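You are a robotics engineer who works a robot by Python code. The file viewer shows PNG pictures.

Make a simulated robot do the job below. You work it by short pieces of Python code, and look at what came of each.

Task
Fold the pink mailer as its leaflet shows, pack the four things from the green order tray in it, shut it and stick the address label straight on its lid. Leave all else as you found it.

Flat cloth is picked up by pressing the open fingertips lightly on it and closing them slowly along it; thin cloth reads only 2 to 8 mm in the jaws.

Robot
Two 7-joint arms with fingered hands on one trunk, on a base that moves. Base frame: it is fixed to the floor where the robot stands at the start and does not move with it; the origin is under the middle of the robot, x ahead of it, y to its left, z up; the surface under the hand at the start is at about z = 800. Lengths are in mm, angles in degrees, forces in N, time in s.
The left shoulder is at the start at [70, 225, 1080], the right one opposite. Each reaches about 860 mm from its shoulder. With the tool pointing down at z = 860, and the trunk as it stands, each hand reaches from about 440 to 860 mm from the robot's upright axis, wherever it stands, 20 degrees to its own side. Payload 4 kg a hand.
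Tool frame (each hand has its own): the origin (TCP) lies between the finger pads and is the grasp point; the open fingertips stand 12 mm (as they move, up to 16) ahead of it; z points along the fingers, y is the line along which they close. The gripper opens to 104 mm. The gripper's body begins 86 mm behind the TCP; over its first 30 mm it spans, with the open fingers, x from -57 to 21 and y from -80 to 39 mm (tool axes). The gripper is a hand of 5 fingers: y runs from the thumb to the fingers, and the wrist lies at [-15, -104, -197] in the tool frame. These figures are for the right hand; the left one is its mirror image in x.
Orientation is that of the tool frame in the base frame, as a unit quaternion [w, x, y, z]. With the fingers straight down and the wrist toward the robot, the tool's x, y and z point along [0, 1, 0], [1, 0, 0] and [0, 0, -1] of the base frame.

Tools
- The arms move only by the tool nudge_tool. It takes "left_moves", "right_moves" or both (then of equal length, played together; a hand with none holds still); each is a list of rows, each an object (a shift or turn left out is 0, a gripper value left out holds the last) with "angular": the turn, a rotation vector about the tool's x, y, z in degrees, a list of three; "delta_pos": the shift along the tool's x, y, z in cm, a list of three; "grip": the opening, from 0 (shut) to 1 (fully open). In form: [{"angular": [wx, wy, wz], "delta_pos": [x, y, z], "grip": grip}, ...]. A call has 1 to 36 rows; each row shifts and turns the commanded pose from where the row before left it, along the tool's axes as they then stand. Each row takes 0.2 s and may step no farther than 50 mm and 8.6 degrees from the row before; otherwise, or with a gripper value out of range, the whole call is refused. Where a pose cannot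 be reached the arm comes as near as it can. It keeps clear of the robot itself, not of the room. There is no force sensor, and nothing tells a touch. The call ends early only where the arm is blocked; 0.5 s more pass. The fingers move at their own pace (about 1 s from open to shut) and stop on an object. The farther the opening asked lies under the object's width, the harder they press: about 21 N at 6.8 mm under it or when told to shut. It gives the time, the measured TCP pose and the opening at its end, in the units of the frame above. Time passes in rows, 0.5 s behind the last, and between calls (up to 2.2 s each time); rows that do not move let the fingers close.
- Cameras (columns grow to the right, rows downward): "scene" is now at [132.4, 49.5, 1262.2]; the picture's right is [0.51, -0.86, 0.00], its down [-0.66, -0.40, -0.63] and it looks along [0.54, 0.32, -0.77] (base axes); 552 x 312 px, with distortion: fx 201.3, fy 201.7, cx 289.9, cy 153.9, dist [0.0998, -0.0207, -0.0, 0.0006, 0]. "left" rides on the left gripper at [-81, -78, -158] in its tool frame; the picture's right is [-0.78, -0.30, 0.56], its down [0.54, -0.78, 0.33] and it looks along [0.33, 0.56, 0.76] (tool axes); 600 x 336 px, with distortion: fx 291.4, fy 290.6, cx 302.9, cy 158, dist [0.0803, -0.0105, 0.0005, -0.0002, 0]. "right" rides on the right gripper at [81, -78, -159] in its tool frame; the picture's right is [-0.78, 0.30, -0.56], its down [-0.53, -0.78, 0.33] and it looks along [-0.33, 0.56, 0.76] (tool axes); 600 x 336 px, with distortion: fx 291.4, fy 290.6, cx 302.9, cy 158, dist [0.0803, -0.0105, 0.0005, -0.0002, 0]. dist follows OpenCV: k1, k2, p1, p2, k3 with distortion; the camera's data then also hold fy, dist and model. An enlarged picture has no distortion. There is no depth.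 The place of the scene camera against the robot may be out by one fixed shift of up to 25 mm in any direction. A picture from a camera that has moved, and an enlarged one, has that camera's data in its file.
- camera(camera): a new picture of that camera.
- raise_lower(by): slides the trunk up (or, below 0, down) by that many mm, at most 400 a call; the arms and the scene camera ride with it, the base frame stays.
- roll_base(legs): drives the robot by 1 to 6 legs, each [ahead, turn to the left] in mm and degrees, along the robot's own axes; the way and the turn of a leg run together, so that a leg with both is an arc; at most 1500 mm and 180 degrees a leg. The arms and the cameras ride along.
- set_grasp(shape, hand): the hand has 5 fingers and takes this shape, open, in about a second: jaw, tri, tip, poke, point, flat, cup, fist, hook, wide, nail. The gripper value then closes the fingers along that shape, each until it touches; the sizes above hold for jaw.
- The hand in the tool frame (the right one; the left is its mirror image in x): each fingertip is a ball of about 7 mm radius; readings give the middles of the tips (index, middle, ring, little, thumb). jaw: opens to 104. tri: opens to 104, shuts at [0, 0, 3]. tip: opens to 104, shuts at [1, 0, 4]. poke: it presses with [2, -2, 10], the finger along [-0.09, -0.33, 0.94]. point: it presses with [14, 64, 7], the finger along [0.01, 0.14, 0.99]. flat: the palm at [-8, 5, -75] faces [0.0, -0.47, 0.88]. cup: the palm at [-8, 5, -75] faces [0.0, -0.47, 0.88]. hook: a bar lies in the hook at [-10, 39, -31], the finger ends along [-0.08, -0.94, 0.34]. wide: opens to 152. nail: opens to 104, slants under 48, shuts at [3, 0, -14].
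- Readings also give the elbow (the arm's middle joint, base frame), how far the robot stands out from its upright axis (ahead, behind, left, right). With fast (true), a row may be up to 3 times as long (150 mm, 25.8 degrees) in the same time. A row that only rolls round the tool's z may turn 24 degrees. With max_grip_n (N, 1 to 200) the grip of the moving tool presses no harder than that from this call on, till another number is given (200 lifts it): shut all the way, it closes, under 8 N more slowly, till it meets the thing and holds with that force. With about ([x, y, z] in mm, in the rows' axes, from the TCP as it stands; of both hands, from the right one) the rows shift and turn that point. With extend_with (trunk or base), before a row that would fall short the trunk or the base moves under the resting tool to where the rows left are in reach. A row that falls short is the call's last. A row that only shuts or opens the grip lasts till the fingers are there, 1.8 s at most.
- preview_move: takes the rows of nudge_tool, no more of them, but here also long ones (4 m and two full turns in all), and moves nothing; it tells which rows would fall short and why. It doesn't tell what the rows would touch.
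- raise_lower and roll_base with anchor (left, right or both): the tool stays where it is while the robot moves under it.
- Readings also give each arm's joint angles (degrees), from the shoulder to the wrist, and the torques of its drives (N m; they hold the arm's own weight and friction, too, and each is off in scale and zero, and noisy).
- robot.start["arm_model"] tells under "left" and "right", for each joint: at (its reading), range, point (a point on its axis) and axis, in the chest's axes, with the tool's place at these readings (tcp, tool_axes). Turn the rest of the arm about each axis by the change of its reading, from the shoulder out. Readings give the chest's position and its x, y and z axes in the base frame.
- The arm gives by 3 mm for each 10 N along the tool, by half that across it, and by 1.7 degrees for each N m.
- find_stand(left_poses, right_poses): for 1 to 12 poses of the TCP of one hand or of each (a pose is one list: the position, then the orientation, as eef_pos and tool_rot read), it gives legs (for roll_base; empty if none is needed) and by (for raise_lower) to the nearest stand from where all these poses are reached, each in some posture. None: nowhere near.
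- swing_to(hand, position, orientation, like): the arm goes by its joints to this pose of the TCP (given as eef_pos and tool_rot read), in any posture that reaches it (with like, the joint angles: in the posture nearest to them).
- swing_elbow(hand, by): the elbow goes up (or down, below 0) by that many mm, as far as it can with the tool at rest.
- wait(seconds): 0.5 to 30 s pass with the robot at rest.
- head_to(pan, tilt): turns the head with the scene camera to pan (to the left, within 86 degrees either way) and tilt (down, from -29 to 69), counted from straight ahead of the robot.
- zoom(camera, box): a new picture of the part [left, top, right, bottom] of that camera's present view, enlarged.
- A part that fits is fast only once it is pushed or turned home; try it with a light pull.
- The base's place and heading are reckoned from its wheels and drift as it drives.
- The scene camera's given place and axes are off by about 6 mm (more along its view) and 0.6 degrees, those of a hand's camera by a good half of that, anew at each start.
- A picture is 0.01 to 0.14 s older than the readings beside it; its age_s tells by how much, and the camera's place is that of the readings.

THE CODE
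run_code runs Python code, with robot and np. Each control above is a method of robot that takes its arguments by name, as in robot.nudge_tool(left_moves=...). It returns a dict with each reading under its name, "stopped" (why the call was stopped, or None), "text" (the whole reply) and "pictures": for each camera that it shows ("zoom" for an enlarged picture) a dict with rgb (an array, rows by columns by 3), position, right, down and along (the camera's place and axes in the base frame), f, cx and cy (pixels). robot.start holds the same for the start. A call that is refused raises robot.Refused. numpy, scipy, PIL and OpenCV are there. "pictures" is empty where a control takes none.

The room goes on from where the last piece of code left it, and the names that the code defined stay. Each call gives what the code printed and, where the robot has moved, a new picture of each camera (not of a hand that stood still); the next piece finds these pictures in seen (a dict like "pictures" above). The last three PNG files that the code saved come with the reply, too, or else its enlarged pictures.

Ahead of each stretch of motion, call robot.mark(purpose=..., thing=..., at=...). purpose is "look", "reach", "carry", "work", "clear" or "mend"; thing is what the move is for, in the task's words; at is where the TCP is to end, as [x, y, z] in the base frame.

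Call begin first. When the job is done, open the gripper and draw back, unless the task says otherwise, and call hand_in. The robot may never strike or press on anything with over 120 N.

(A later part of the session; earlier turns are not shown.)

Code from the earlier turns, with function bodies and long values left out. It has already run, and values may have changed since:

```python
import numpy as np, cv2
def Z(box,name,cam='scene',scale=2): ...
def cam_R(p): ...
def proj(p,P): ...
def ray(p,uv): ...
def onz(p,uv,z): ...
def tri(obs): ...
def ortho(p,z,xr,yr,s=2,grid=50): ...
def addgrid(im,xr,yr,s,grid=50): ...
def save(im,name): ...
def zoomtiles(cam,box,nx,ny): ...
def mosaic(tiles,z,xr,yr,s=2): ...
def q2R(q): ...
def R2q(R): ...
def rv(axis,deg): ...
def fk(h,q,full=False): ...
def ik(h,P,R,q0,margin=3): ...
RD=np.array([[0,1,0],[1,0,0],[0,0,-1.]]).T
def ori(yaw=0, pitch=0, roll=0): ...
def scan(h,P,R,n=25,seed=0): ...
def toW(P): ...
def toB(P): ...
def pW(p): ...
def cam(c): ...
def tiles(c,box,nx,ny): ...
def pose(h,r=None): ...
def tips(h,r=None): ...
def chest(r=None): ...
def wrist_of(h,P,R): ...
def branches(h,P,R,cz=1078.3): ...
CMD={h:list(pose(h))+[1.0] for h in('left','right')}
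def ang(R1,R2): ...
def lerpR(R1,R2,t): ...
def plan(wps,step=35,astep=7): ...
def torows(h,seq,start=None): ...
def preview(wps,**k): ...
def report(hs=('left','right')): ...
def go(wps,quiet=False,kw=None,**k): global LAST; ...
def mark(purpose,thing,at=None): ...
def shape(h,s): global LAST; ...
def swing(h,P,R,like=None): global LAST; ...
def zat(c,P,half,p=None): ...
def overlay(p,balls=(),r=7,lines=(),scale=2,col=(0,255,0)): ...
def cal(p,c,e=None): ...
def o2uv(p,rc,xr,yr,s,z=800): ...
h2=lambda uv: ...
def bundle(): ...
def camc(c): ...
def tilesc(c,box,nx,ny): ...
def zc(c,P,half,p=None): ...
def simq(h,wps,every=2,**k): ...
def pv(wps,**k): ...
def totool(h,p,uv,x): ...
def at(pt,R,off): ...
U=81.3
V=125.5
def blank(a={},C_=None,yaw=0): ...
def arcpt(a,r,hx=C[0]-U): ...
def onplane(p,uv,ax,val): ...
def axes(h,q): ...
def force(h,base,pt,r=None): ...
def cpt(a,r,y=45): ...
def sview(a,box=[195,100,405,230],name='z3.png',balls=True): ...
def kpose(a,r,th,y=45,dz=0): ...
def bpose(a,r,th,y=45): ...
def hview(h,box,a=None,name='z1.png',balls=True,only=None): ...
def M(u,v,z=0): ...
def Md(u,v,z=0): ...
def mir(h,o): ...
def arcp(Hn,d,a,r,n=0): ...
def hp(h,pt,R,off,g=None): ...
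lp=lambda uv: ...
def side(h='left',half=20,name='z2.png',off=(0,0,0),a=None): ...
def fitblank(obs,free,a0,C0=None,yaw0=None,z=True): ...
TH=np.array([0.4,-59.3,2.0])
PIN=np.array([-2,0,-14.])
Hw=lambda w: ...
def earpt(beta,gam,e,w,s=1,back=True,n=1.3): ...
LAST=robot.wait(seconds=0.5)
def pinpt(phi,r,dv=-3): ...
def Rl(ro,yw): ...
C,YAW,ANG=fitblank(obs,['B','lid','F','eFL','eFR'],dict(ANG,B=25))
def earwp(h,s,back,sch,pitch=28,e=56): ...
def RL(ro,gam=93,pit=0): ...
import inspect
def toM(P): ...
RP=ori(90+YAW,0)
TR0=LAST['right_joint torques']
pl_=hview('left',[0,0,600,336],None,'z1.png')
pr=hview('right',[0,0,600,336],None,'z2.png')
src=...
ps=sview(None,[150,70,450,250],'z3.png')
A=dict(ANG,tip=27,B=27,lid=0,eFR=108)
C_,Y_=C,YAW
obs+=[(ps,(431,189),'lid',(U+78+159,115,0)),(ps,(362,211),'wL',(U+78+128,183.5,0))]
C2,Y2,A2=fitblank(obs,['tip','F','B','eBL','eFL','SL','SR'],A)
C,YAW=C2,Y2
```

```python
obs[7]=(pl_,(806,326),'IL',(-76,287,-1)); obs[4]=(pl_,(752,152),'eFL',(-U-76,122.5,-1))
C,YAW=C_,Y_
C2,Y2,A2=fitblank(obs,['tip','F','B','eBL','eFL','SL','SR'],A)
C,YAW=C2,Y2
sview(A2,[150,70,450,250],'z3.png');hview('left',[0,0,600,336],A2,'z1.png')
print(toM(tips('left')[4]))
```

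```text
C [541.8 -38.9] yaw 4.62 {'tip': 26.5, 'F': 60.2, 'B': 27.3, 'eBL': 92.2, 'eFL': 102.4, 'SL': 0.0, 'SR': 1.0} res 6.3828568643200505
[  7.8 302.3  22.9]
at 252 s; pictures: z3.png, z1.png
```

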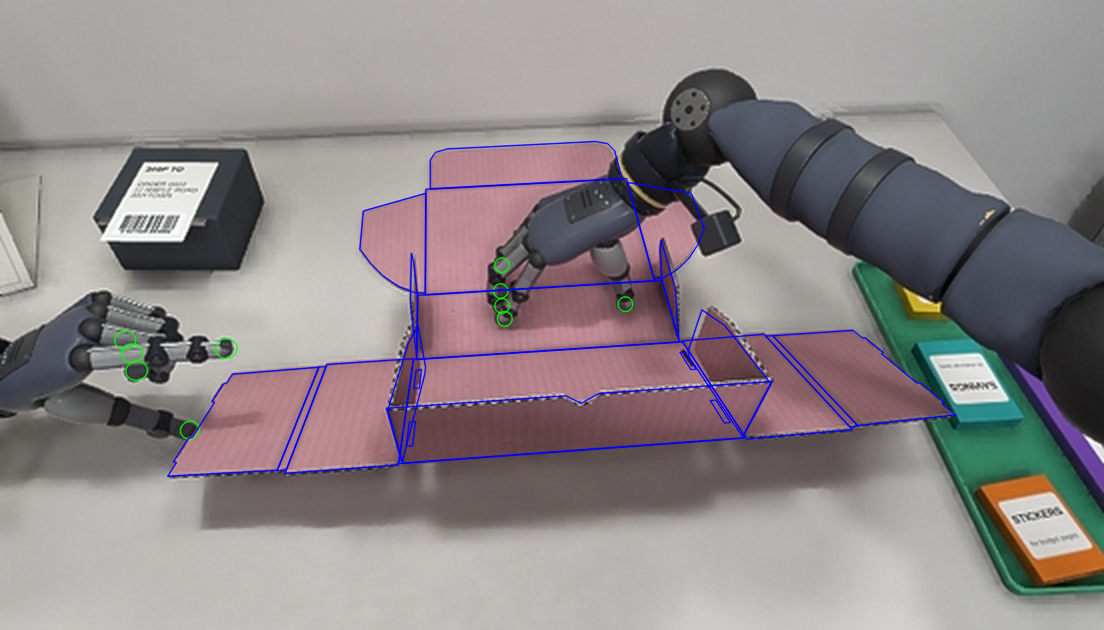

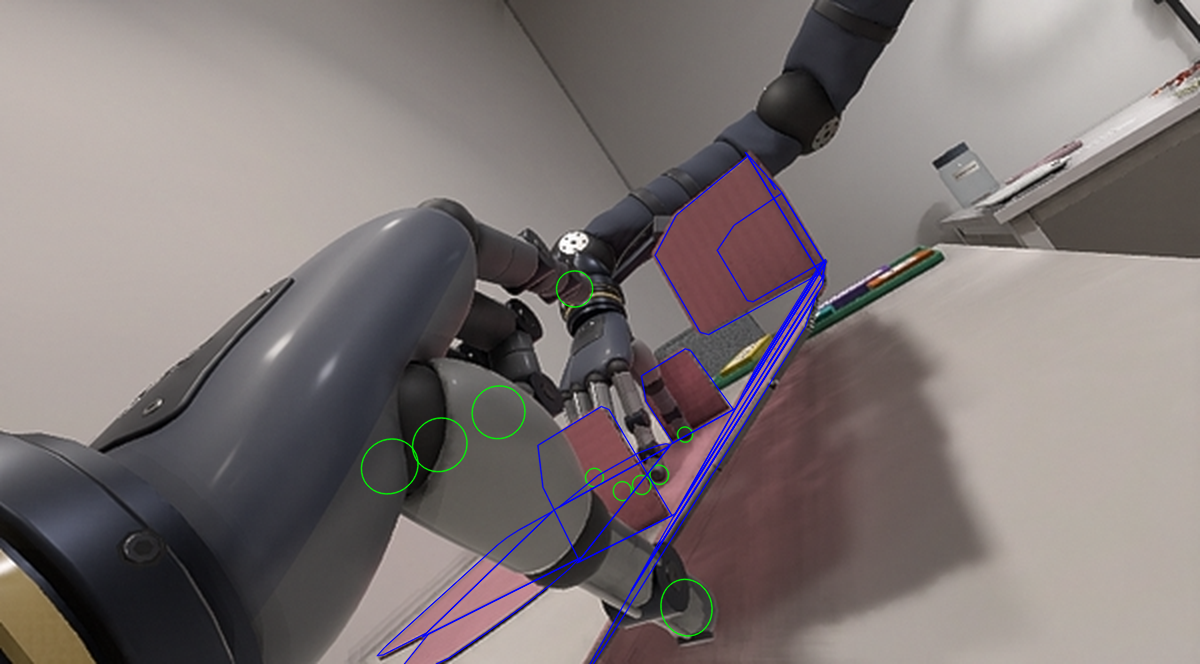

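```python
ANG=dict(A2)
def tp(d,h,u0=10,tau=27,s=1):
    t=np.radians(tau); return M(U-(U-u0)*np.cos(t)+h*np.sin(t),s*(V+d),(U-u0)*np.sin(t)+h*np.cos(t))
RFl=ori(-90+YAW,60)
TL0=LAST['left_joint torques']
path=[(168,-22),(156,-20),(151,5),(142,36),(124,64),(102,85),(80,98)]
w=[dict(left=hp('left',tp(d,h),RFl,TH),step=(10 if i<2 else 16)) for i,(d,h) in enumerate(path)]
mark('work','pink mailer: bend the left side wall up',w[-1]['left'][0])
go(w)
ps=sview(None,[150,70,450,250],'z3.png')
pl_=hview('left',[0,0,600,336],None,'z1.png')
pr=hview('right',[0,0,600,336],None,'z2.png')
```

```text
left P [589.9 143.2 974.3] err [ 0.7  0.1 -0.1] rot err [-0.1 -0.4  0.3] w 95.5 q [ 28.1  39.9 -21.3  87.6 138.6 -69.4 -80.3]
t 256.4 chest [  76.3   -1.2 1151.5] stopped None
at 258 s; pictures: scene, left, z3.png, z1.png, z2.png
```

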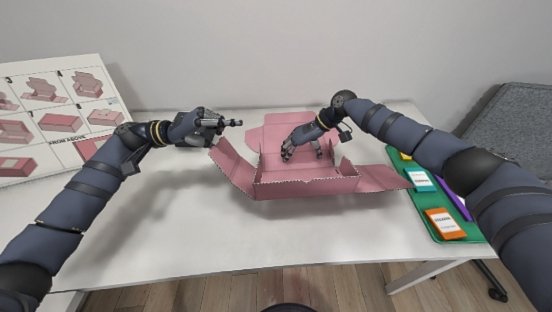

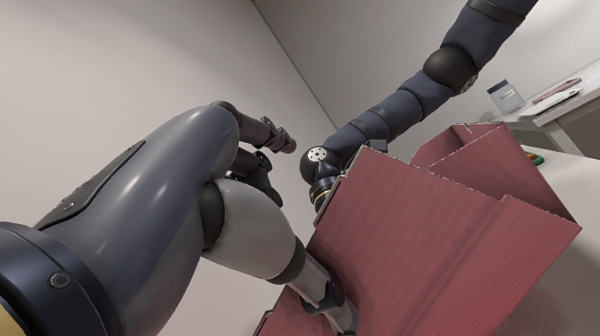

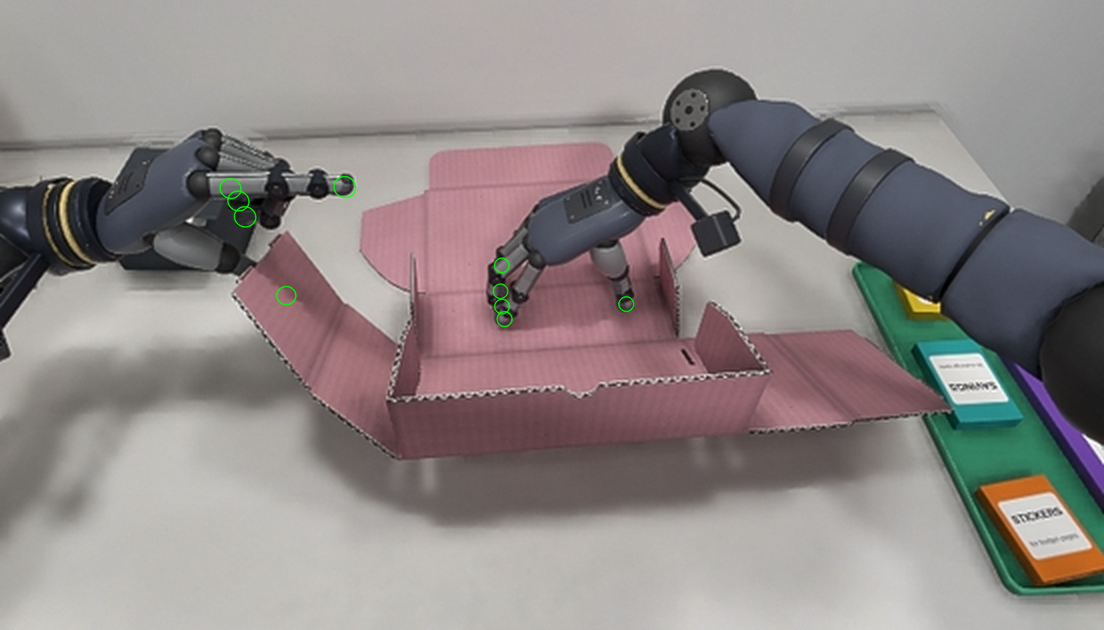

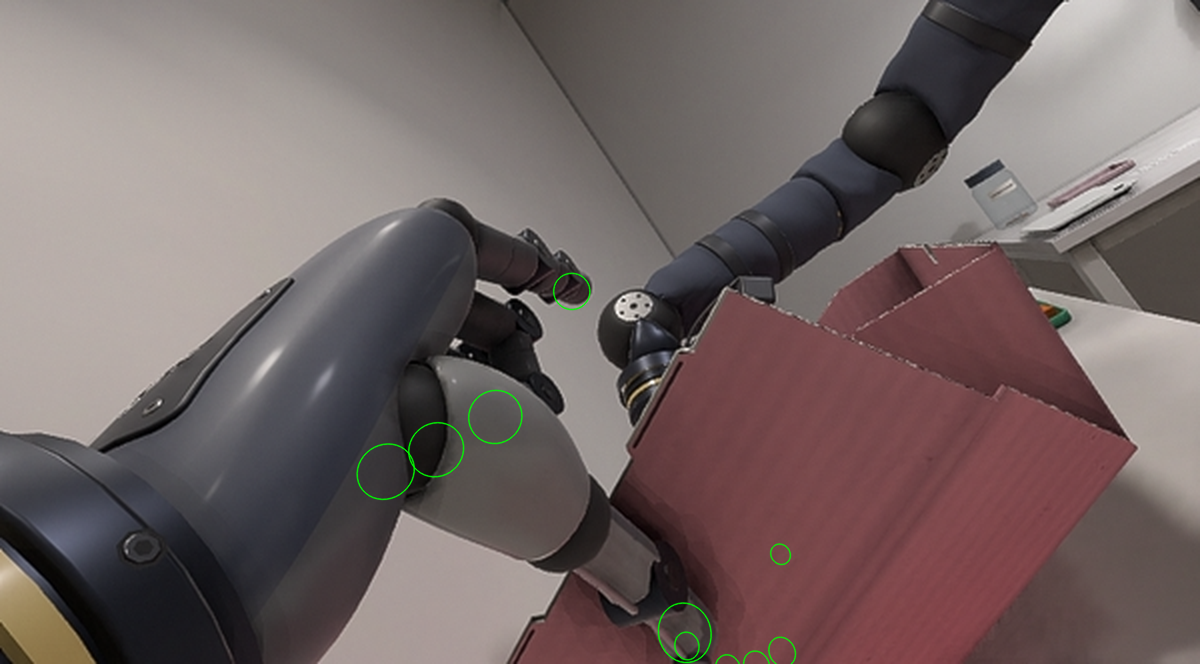

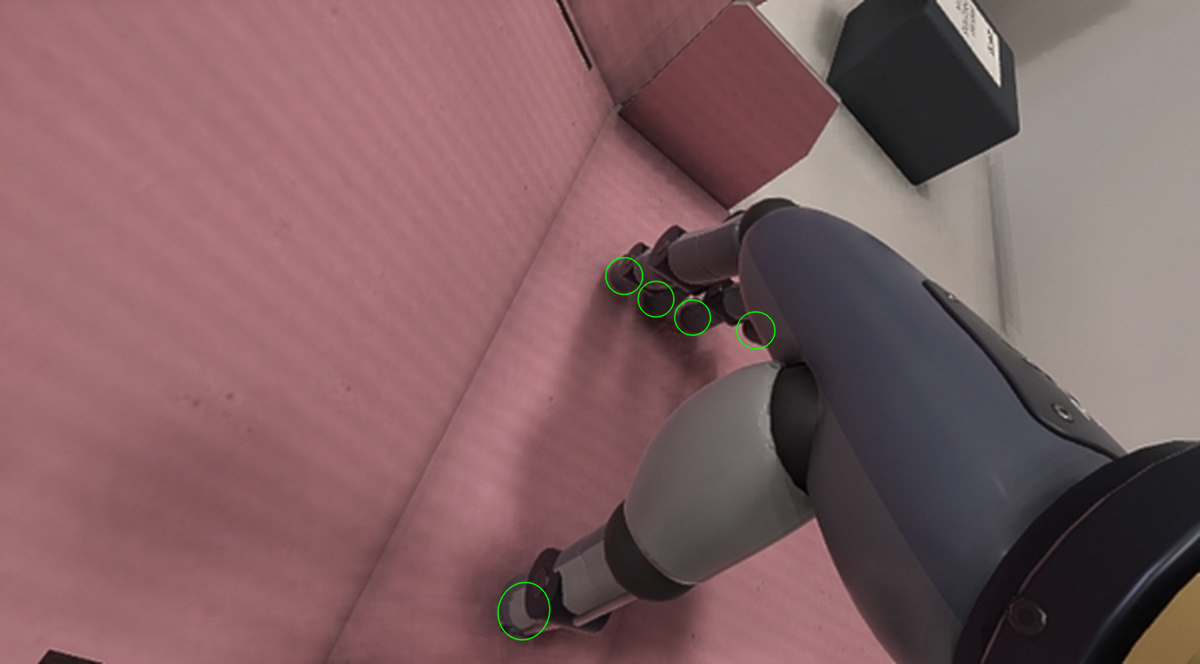

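```python
obs=[(pl_,(728,289),'IL',(-76,287,-2)),(pl_,(1000,386),'SL',(-83,204.3,-2)),(pl_,(1137,449),'SL',(-83,125.5,-2)),(pl_,(998,245),'F',(-U-78.3,123,-1)),
(ps,(232,293),'IL',(-76,287,-1)),(ps,(289,232),'IL',(76,287,0)),(ps,(953,409),'IR',(-76,-287,0)),(ps,(389,401),'F',(-U-78.3,123,0)),(ps,(771,372),'F',(-U-78.3,-123,0)),(ps,(431,189),'lid',(U+78+159,115,0)),
(pr,(619,112),'eBL',(U+2.5,122.5,0)),(pr,(730,208),'eBL',(U+76,122.5,0)),(pr,(841,103),'eBL',(U+60,200,0)),(pr,(591,69),'base',(60,117,0))]
C2,Y2,A2=fitblank(obs,['tip','F','B','eBL','SL','PL','IL','SR'],dict(ANG,SL=50,PL=10,IL=10))
C,YAW=C2,Y2
PP=earpt(0,92,68,47); Rg=RL(3)
hov=at(PP,Rg,PIN)-32*Rg[:,2]
w=[dict(left=hp('left',tp(115,92),RFl,TH),step=20),dict(left=hp('left',tp(155,85),ori(-90+YAW,54),TH),step=25),
   dict(left=hp('left',M(85,255,150),ori(-90+YAW,35),TH,0.85)),dict(left=(hov+Md(-8,25,35),RL(3,pit=10),0.55)),dict(left=(hov,Rg,0.45),step=20)]
simq('left',w); pv(w)
```

```text
C [542.8 -39. ] yaw 4.44 {'tip': 27.4, 'F': 60.1, 'B': 27.9, 'eBL': 94.5, 'SL': 48.7, 'PL': -34.8, 'IL': 49.0, 'SR': 1.7} res 4.863133672956041
0 [587.3 160.3 971.8] [ 27.8  41.  -20.2  85.5 140.  -72.2 -81. ] e0 elb [281.1 435.1 936.4]
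2 [582.4 194.6 964.4] [ 27.4  44.6 -19.1  83.7 140.4 -76.  -81.5] e0 elb [273.2 450.7 947.8]
4 [590.  199.4 969.1] [ 33.   47.6 -22.8  85.1 134.3 -75.5 -75.8] e0 elb [285.9 462.1 970.4]
6 [611.1 174.5 988.1] [ 45.5  46.6 -31.   86.9 122.6 -74.7 -63.9] e0 elb [325.1 456.3 999.7]
8 [631.8 145.4 955.6] [ 52.4  42.2 -39.7  86.1 109.4 -74.  -58.4] e0 elb [ 355.9  436.  1009.7]
10 [652.4 116.3 923.1] [ 58.8  36.  -48.5  83.3  96.5 -74.6 -52.7] e0 elb [ 388.7  405.5 1020.1]
12 [659.1 100.1 899.8] [ 61.1  32.1 -53.3  81.   90.2 -75.1 -49.4] e0 elb [ 404.   385.5 1023. ]
13 [662.4  92.  888.1] [ 62.2  29.9 -55.7  79.5  87.2 -75.5 -47.9] e0 elb [ 411.5  374.  1024.4]
14 rows; every row is in reach
at 261 s; pictures: scene
```

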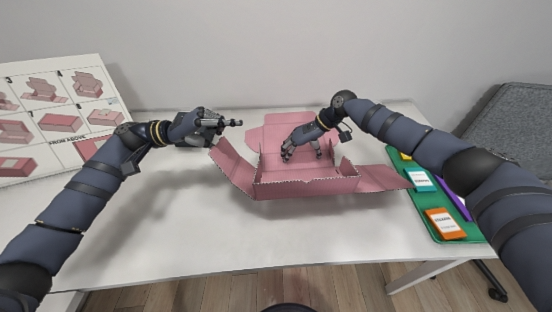

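```python
mark('reach','pink mailer: left back ear',hov)
go(w)
ANG=dict(A2,SL=18,PL=0,IL=0,eBL=92,B=27,tip=27)
ps=sview(ANG,[150,70,450,250],'z3.png')
pl_=hview('left',[0,0,600,336],ANG,'z1.png')
pr=hview('right',[0,0,600,336],ANG,'z2.png')
```

```text
left P [663.6  91.6 887.7] err [ 1.3 -0.4 -0.4] rot err [-0.4 -0.2 -0.1] w 48.8 q [ 62.4  30.2 -56.3  79.7  87.7 -74.7 -47.9]
t 264.8 chest [  76.4   -1.4 1151.8] stopped None
at 267 s; pictures: scene, right, left, z3.png, z1.png, z2.png
```

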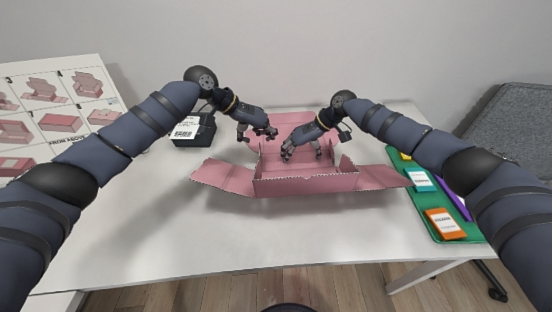

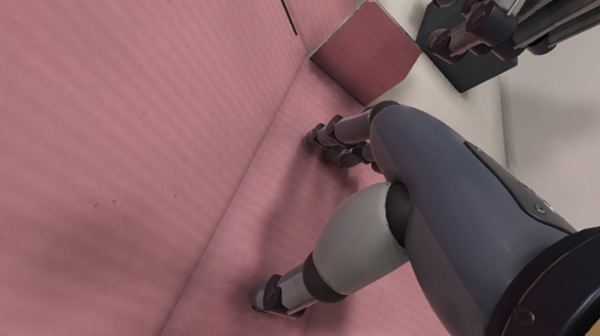

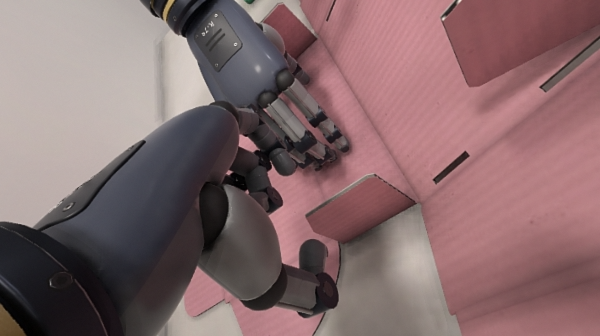

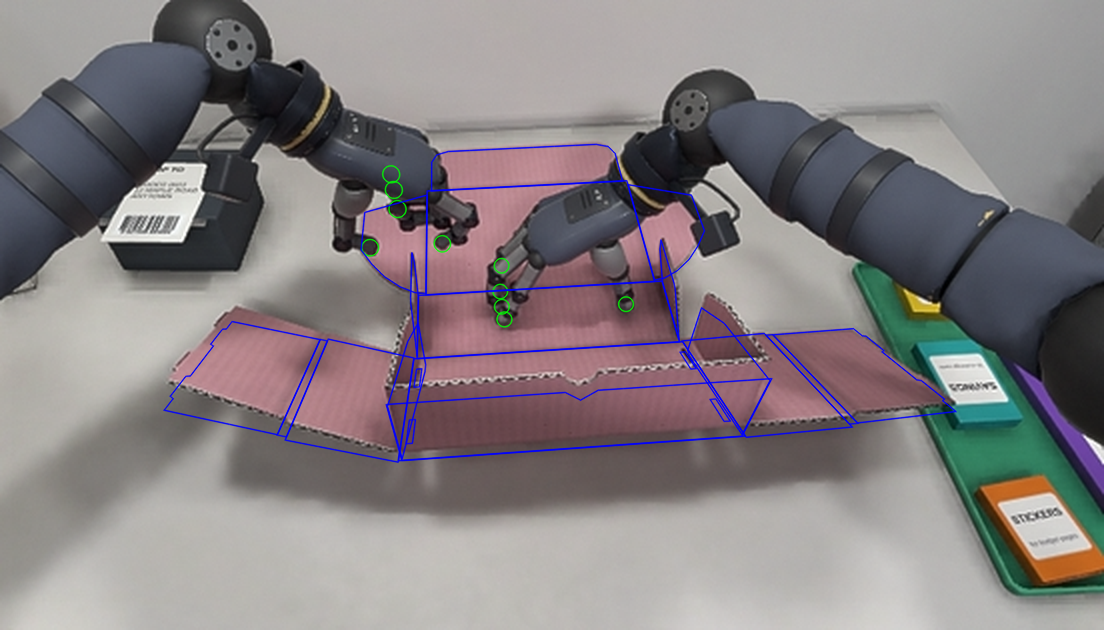

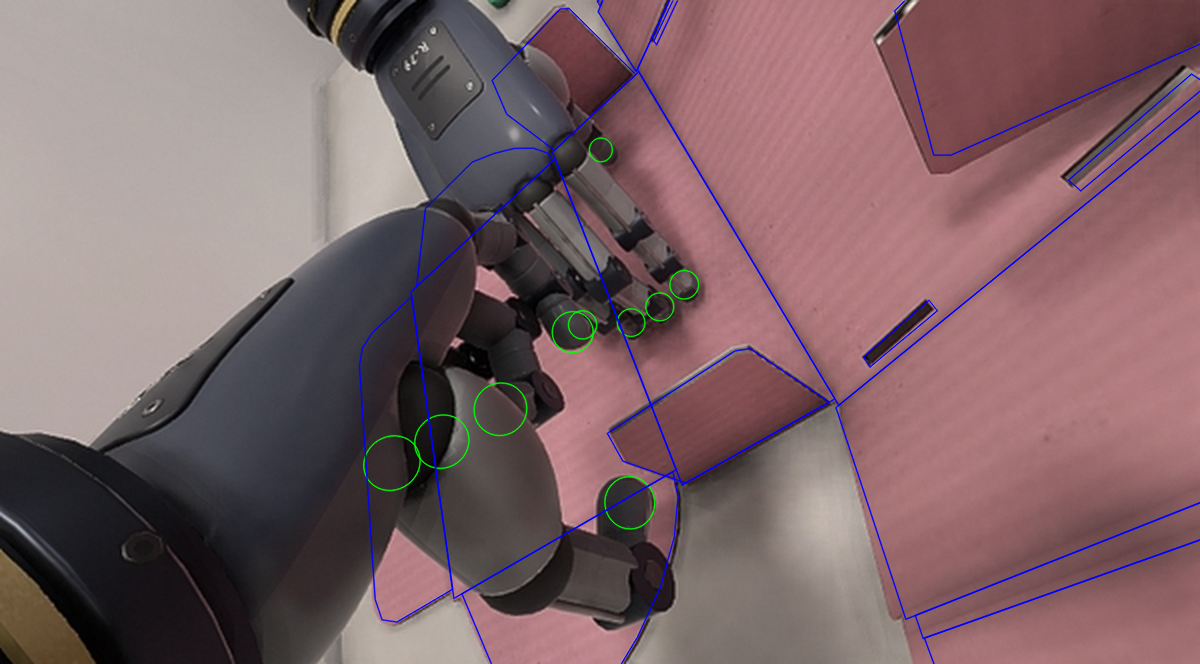

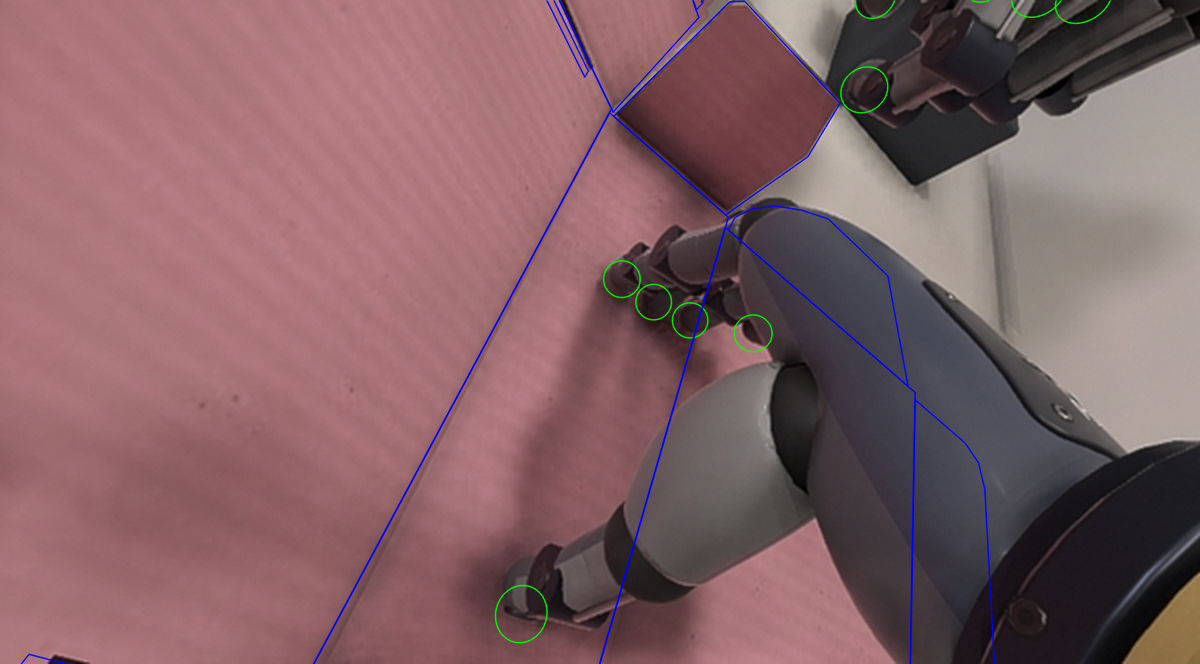

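```python
mark('reach','pink mailer: left back ear',at(PP,Rg,PIN))
TL0=LAST['left_joint torques']
go([dict(left=hp('left',PP,Rg,PIN,0.3),step=12),dict(left=(None,None,0.0))],kw=dict(max_grip_n=200))
print(LAST['left_fingertips'],LAST['right_fingertips'])
ANG.update(tip=30,B=30,SL=20)
ps=sview(ANG,[150,70,450,250],'z3.png')
pl_=hview('left',[150,100,450,320],ANG,'z1.png')
pr=hview('right',[250,0,550,170],ANG,'z2.png')
print(force('left',TL0,PP))
```

```text
left P [666.   91.5 854.9] err [ 1.9 -0.7 -1.2] rot err [-0.5 -0.2 -0.1] w 0.0 q [ 59.5  29.5 -56.8  77.7  86.6 -72.1 -50.8]
t 270.8 chest [  76.5   -1.4 1151.8] stopped None
[[-4.0, 4.4, -12.2], [8.8, -4.4, -53.9], [25.3, -7.3, -60.5], [36.0, -7.7, -67.1], [-1.9, -9.5, -14.4]] [[6.3, 58.4, 2.9], [-10.6, 59.4, 4.1], [-26.7, 59.5, 0.1], [-43.0, 56.8, -19.0], [-0.9, -60.7, 1.0]]
(array([-1.1,  1.1,  0.8]), array([-0. , -0.3,  0.2, -0.2,  0. , -0. , -0. ]))
at 271 s; pictures: scene, right, left, z3.png, z1.png, z2.png
```

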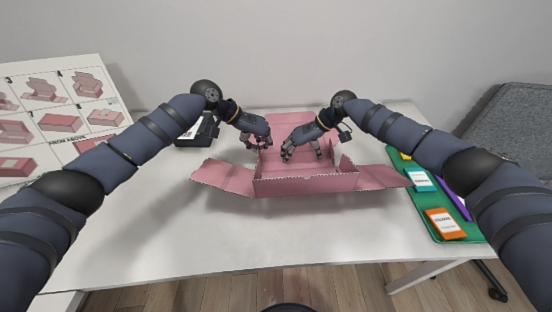

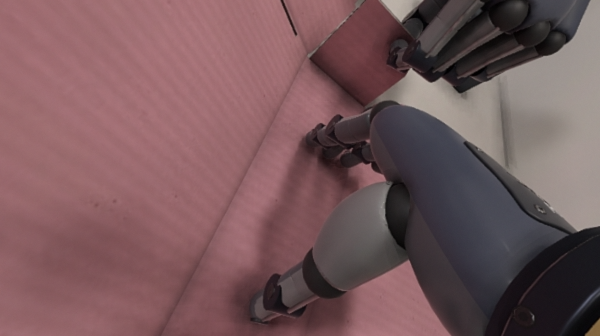

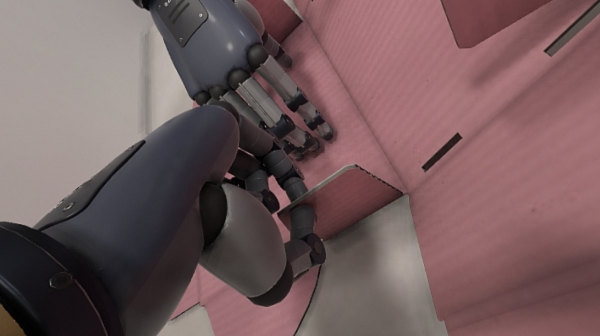

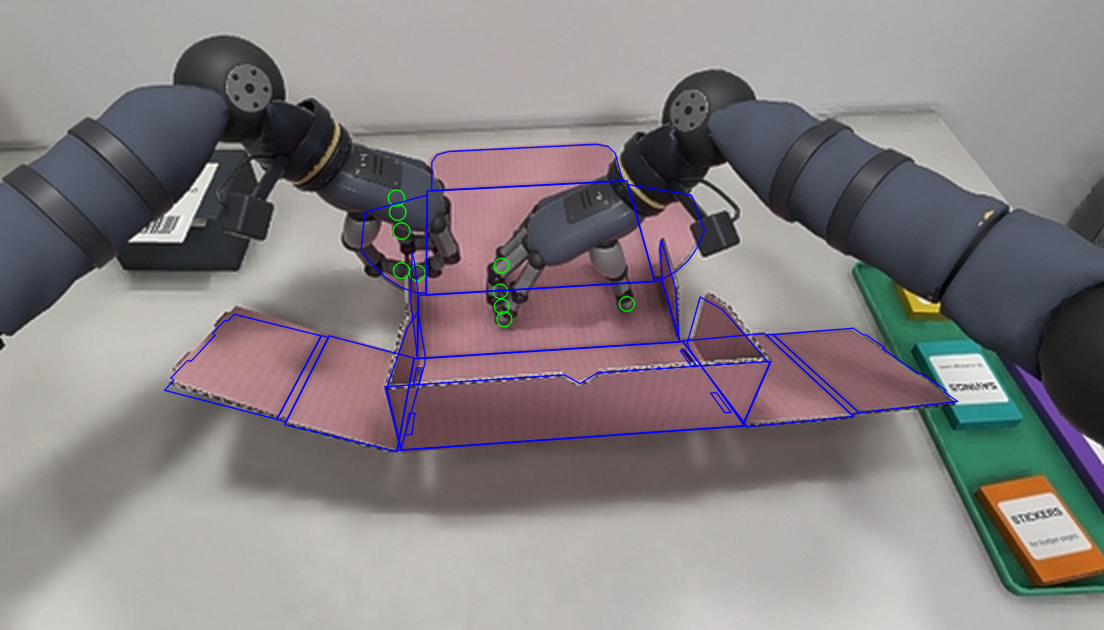

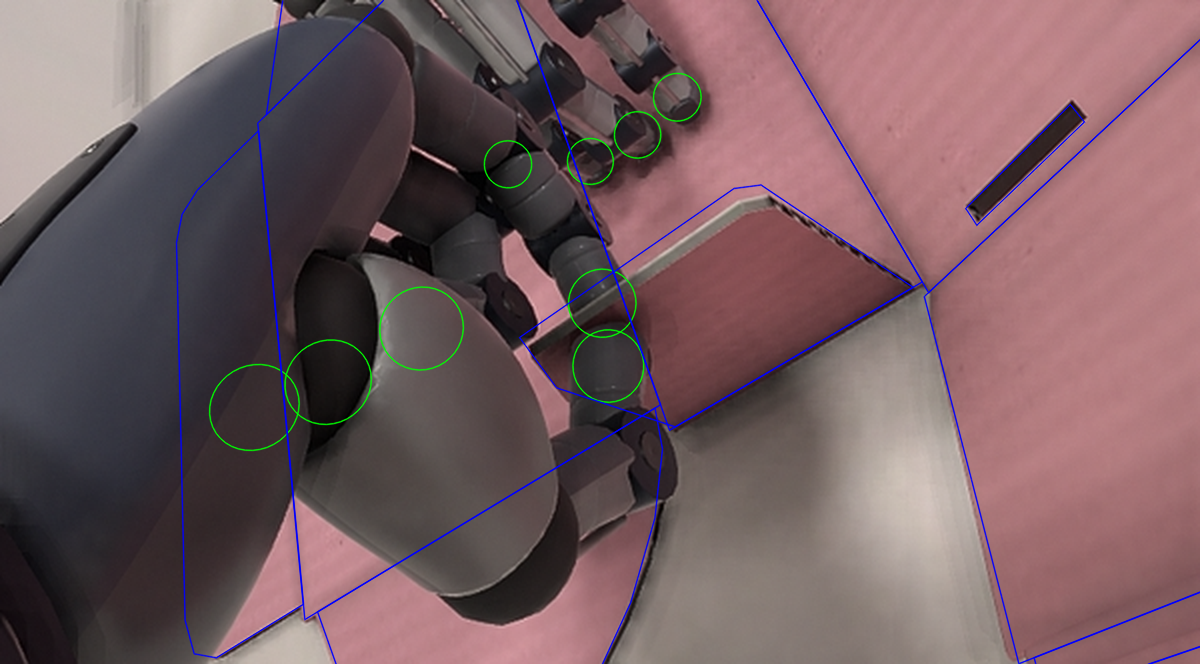

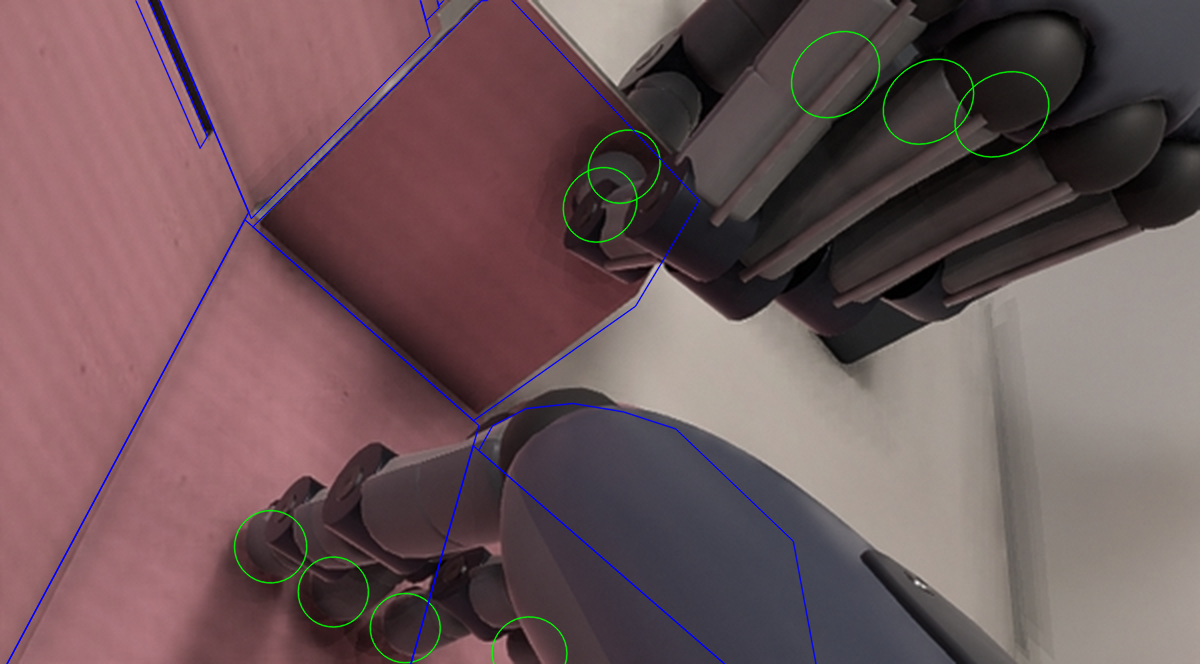

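```python
pc0=tips('left')[[0,4]].mean(0); print('pinch',toM(pc0))
mark('clear','pink mailer: back wall',CMD['right'][0]+[0,0,70])
LAST=robot.raise_lower(by=70,anchor='left')
CMD['right'][0]=CMD['right'][0]+[0,0,70]
report(); print(LAST['stopped'])
print('pinch',toM(tips('left')[[0,4]].mean(0)))
ps=sview(ANG,[150,70,450,250],'z3.png')
pl_=hview('left',[0,0,600,336],ANG,'z1.png')
```

```text
pinch [129.2 123.2  65.6]
left P [667.5  91.8 855.9] err [ 3.5 -0.3 -0.2] rot err [-0.3 -0.1 -0.1] w 0.0 q [ 54.9  27.8 -59.1  72.3  85.7 -66.3 -57. ]
right P [665.3 -49.2 876.5] err [ 0.1 -1.6  0.1] rot err [-0.1 -0.1 -0. ] w 98.6 q [ 67.1  22.1 -74.6  63.4 101.  -67.4 -64.5]
t 272.6 chest [  78.9    0.8 1220.1] stopped None
None
pinch [130.8 123.4  66.6]
at 273 s; pictures: scene, right, z3.png, z1.png
```

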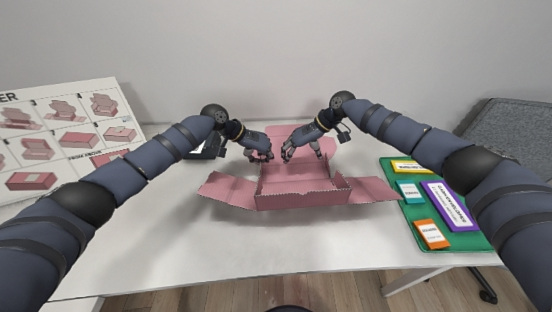

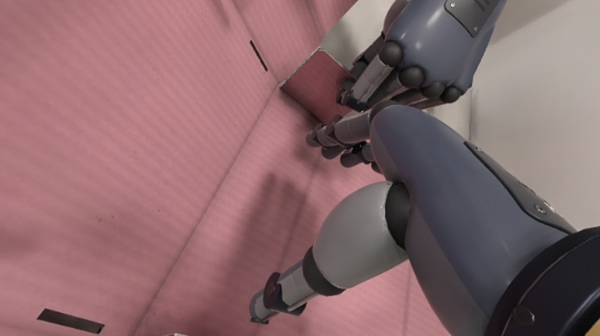

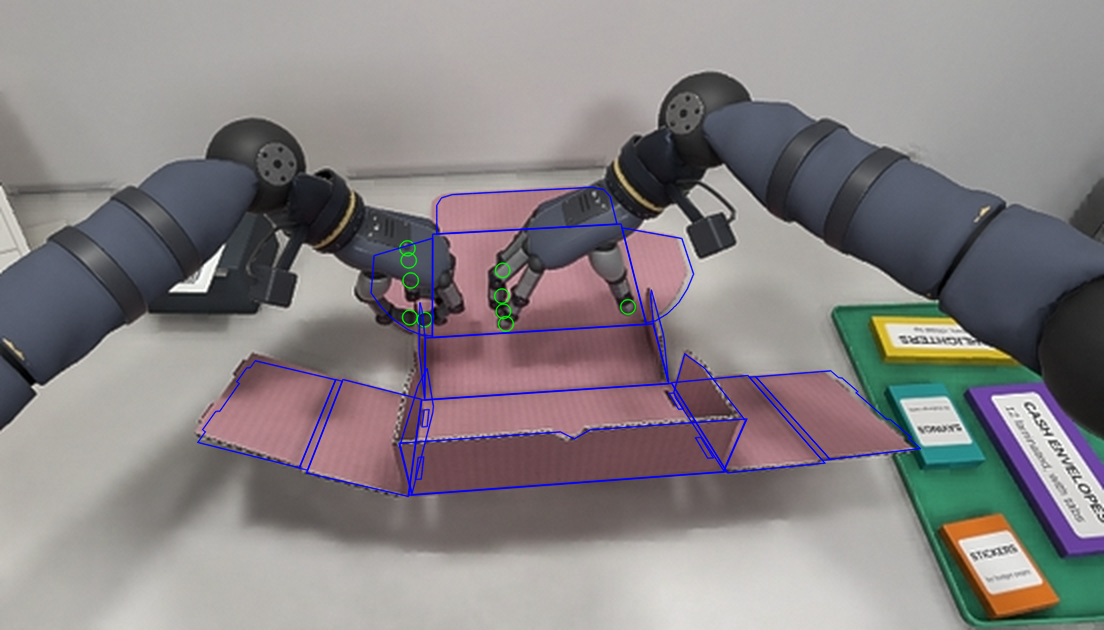

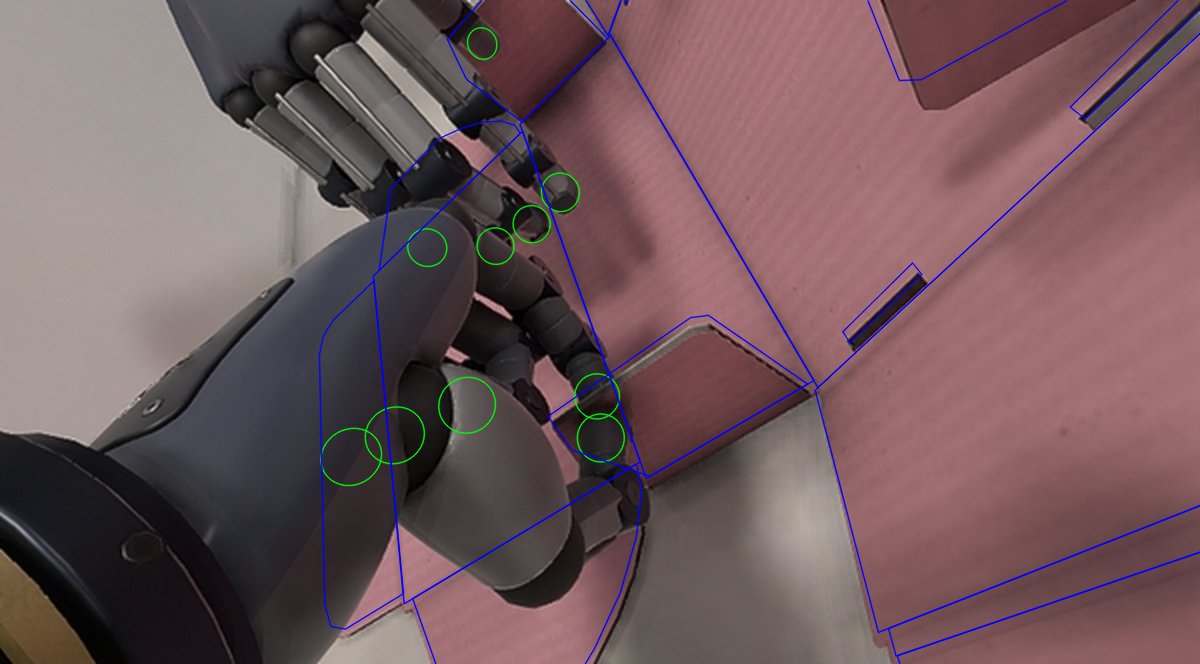

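```python
pr=hview('right',[0,0,600,336],None,'z2.png'); pl_=hview('left',[0,0,600,336],None,'z1.png',balls=False)
ps=sview(None,[150,100,450,260],'z3.png',balls=False)
```

```text
at 273 s; pictures: z2.png, z1.png, z3.png
```

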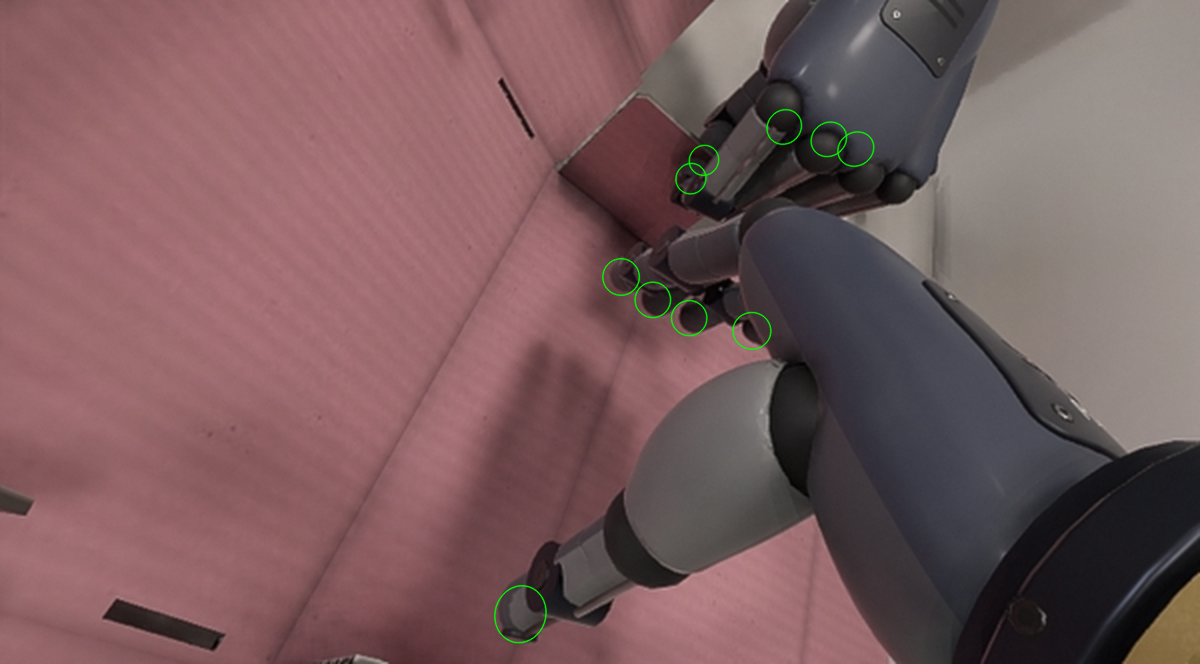

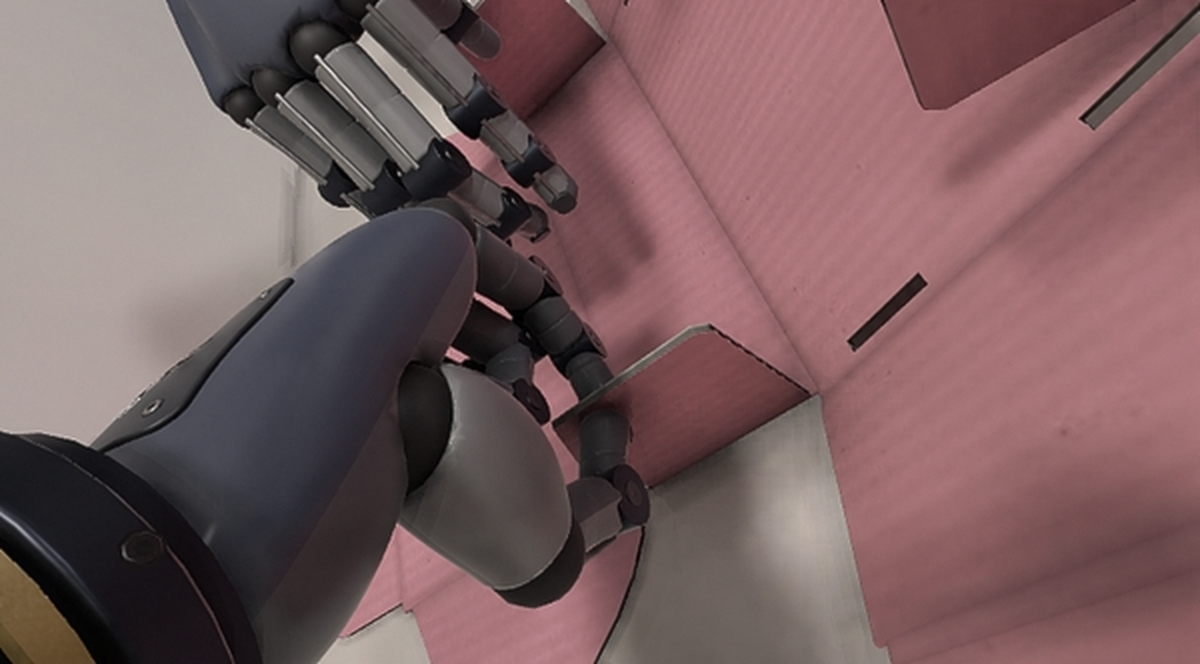

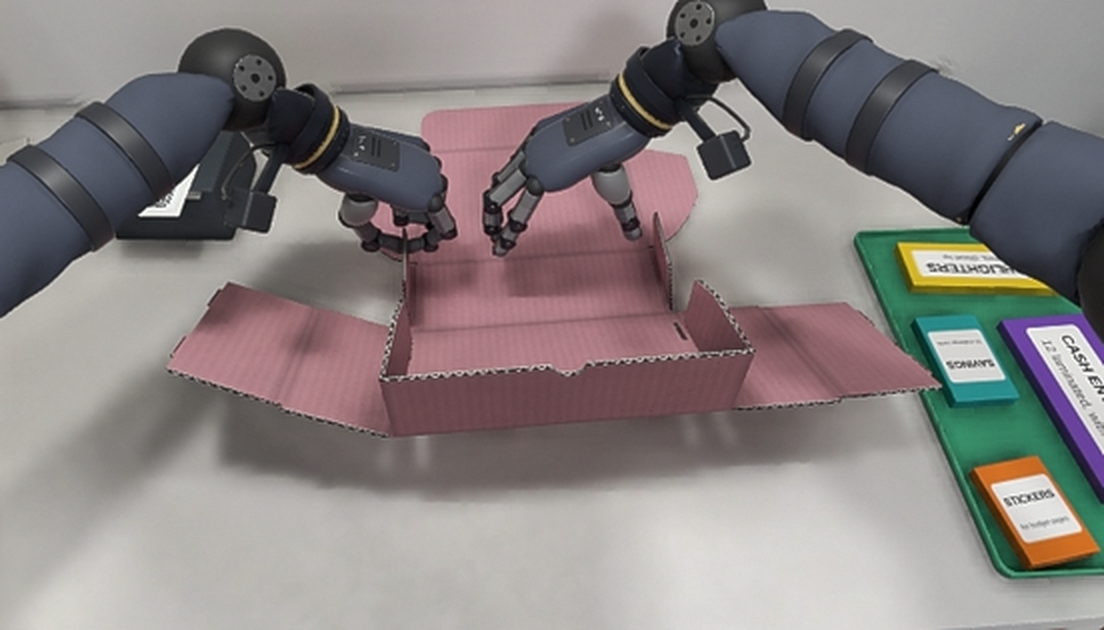

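```python
obs=[(pl_,(848,342),'base',(60,117,0)),(pl_,(919,273),'base',(26.5,117,0)),(pl_,(1080,120),'base',(-26.5,117,0)),(pl_,(819,394),'base',(83,125.5,0)),(pl_,(340,637),'wL',(U+78+152,115,0)),
 (pr,(104,618),'base',(26.5,-121.7,0)),(pr,(224,635),'base',(60,-117,0)),(pr,(531,139),'base',(60,117,0)),(pr,(499,80),'base',(26.5,117,0)),
 (ps,(382,379),'F',(-U-78.3,123,0)),(ps,(753,351),'F',(-U-78.3,-123,0)),(ps,(941,388),'IR',(-76,-287,0)),(ps,(167,370),'IL',(-76,287,0)),(ps,(685,155),'wR',(U+78+128,-183.5,0))]
obs.pop(4)
C2,Y2,A2=fitblank(obs,['tip','F','B','SL','SR'],dict(ANG))
C,YAW=C2,Y2; ANG=A2
pc=toM(tips('left')[[0,4]].mean(0)); print('pinch',pc)
POFF=np.array(LAST['left_fingertips'])[[0,4]].mean(0); print(POFF)
errL=pose('left')[0]-CMD['left'][0]; print(errL)
hview('left',[0,0,600,336],ANG,'z1.png');
```

```text
C [544.2 -34.7] yaw 5.0 {'tip': 29.9, 'F': 60.1, 'B': 30.5, 'SL': 23.1, 'SR': -0.7} res 3.024727033127751
pinch [130.3 117.9  66.6]
[ -3.   -2.5 -13.3]
[ 3.5 -0.3 -0.2]
at 273 s; pictures: z1.png
```

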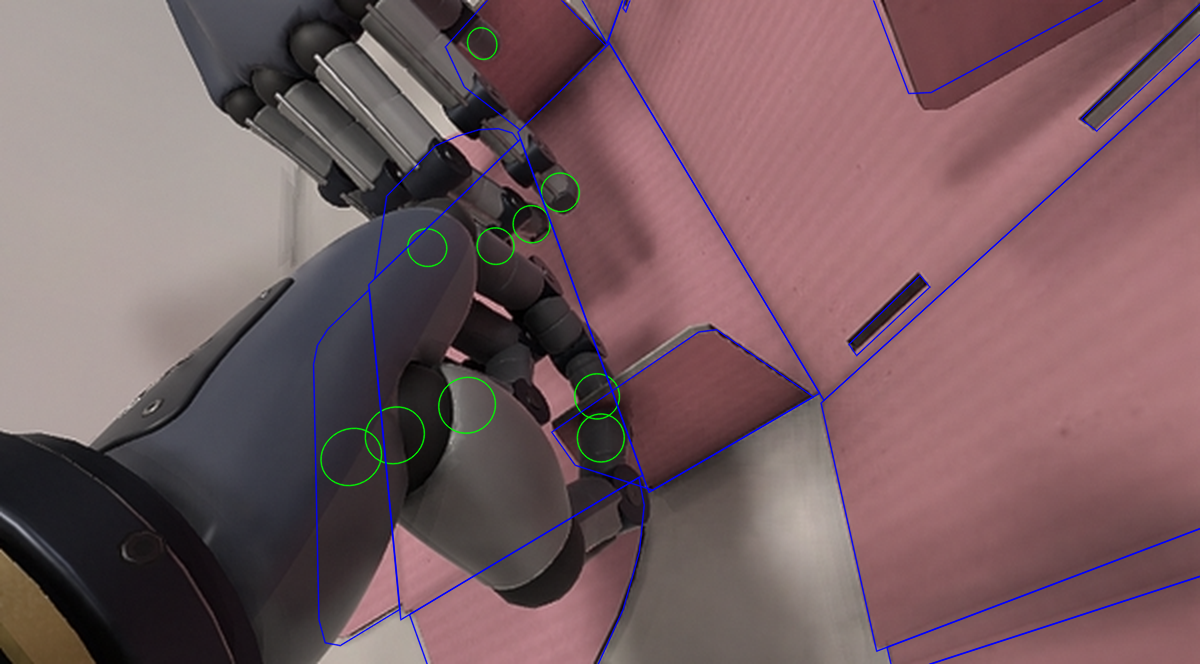

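```python
CMD['left'][0]=pose('left')[0]
TL0=LAST['left_joint torques']
def RK(psi=-8,p=8,ro=-15): return rv([0,0,1],YAW+psi)@rv([1,0,0],-ro)@rv([0,1,0],-p)@RD
print('tool z',RK()[:,2],'wrist',RK()@np.array([-15,-104,-197]))
def lraise(b,dz,gam=None):
    g=np.interp(b,[0,30,90],[93.5,95,101]) if gam is None else gam
    ro=np.interp(b,[0,22,60,90],[3,23,27,27])
    return (at(earpt(b,g,67,49)-[0,0,dz],RL(ro),POFF),RL(ro),0.0)
print(lraise(0.5,0)[0]-CMD['left'][0])
bs=[8,15,22,30,38,45,53,60,68,76,84,91]; dzs=np.interp(bs,[0,15,30,45,75,91],[0,1,4,6,6,8])
Rk=np.array([[0,118,-20,74,90,0,0],[15,85,-25,100,80,0,-1],[30,45,-35,125,64,2,-3],[45,5,-55,130,46,4,-6],[60,-30,-75,130,28,6,-9],[75,-55,-90,125,10,8,-12],[91,-72,-100,118,-8,8,-15]],float)
w=[]
for b,dz in zip(bs,dzs):
    k=[np.interp(b,Rk[:,0],Rk[:,i]) for i in range(1,7)]
    w.append(dict(left=lraise(b,dz),right=(M(*k[:3]),RK(*k[3:]),None),n=2))
simq('right',w,every=4); simq('left',w,every=6); pv(w)
```

```text
tool z [ 0.2  0.2 -1. ] wrist [-133.4  -54.3  170.6]
[-0.6  1.8  0.4]
0 [655.7 -48.  883.3] [ 66.9  24.6 -74.8  68.7  99.8 -65.3 -58.5] e0 elb [ 434.1 -344.2 1103.8]
4 [621.9 -55.3 908.2] [ 66.9  33.4 -75.8  86.2  93.4 -58.9 -36.8] e0 elb [ 413.8 -390.1 1112.2]
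8 [581.9 -71.8 928.7] [ 65.2  44.  -75.7 104.7  80.6 -52.2  -7.4] e0 elb [ 378.7 -439.6 1119.3]
12 [545.1 -95.1 932.4] [ 59.2  53.1 -73.3 119.8  61.6 -50.3  23.1] e0 elb [ 335.  -477.  1115.9]
16 [ 514.5 -116.6  931.1] [ 49.7  59.2 -68.9 131.9  40.3 -54.7  51.9] e0 elb [ 294.2 -498.5 1105.9]
20 [ 492.2 -132.7  925.2] [ 39.5  60.1 -66.1 140.4  20.4 -66.6  76.8] e0 elb [ 269.7 -501.5 1086.1]
23 [ 481.2 -140.6  920.4] [ 34.9  57.5 -65.8 143.   11.4 -77.1  88.8] e3 elb [ 265.7 -493.  1066.7]
0 [663.4  92.2 859. ] [ 53.9  29.7 -59.4  77.2  82.6 -63.6 -54.7] e0 elb [ 393.   374.4 1054.6]
6 [637.7  89.6 869.2] [ 47.   38.1 -60.2  98.5  63.8 -51.9 -44.5] e0 elb [ 353.2  415.6 1043. ]
12 [605.7  84.3 865.8] [ 43.   40.7 -60.6 106.6  55.9 -50.6 -38.4] e0 elb [ 334.4  427.4 1035.6]
18 [576.5  79.1 852.4] [ 38.6  41.9 -61.1 111.7  48.8 -49.5 -34. ] e0 elb [ 316.7  433.1 1025.3]
23 [557.7  75.4 831.3] [ 34.9  42.  -61.9 112.8  44.2 -47.8 -32.3] e0 elb [ 303.7  433.3 1015. ]
24 rows; every row is in reach
at 273 s; pictures: scene
```

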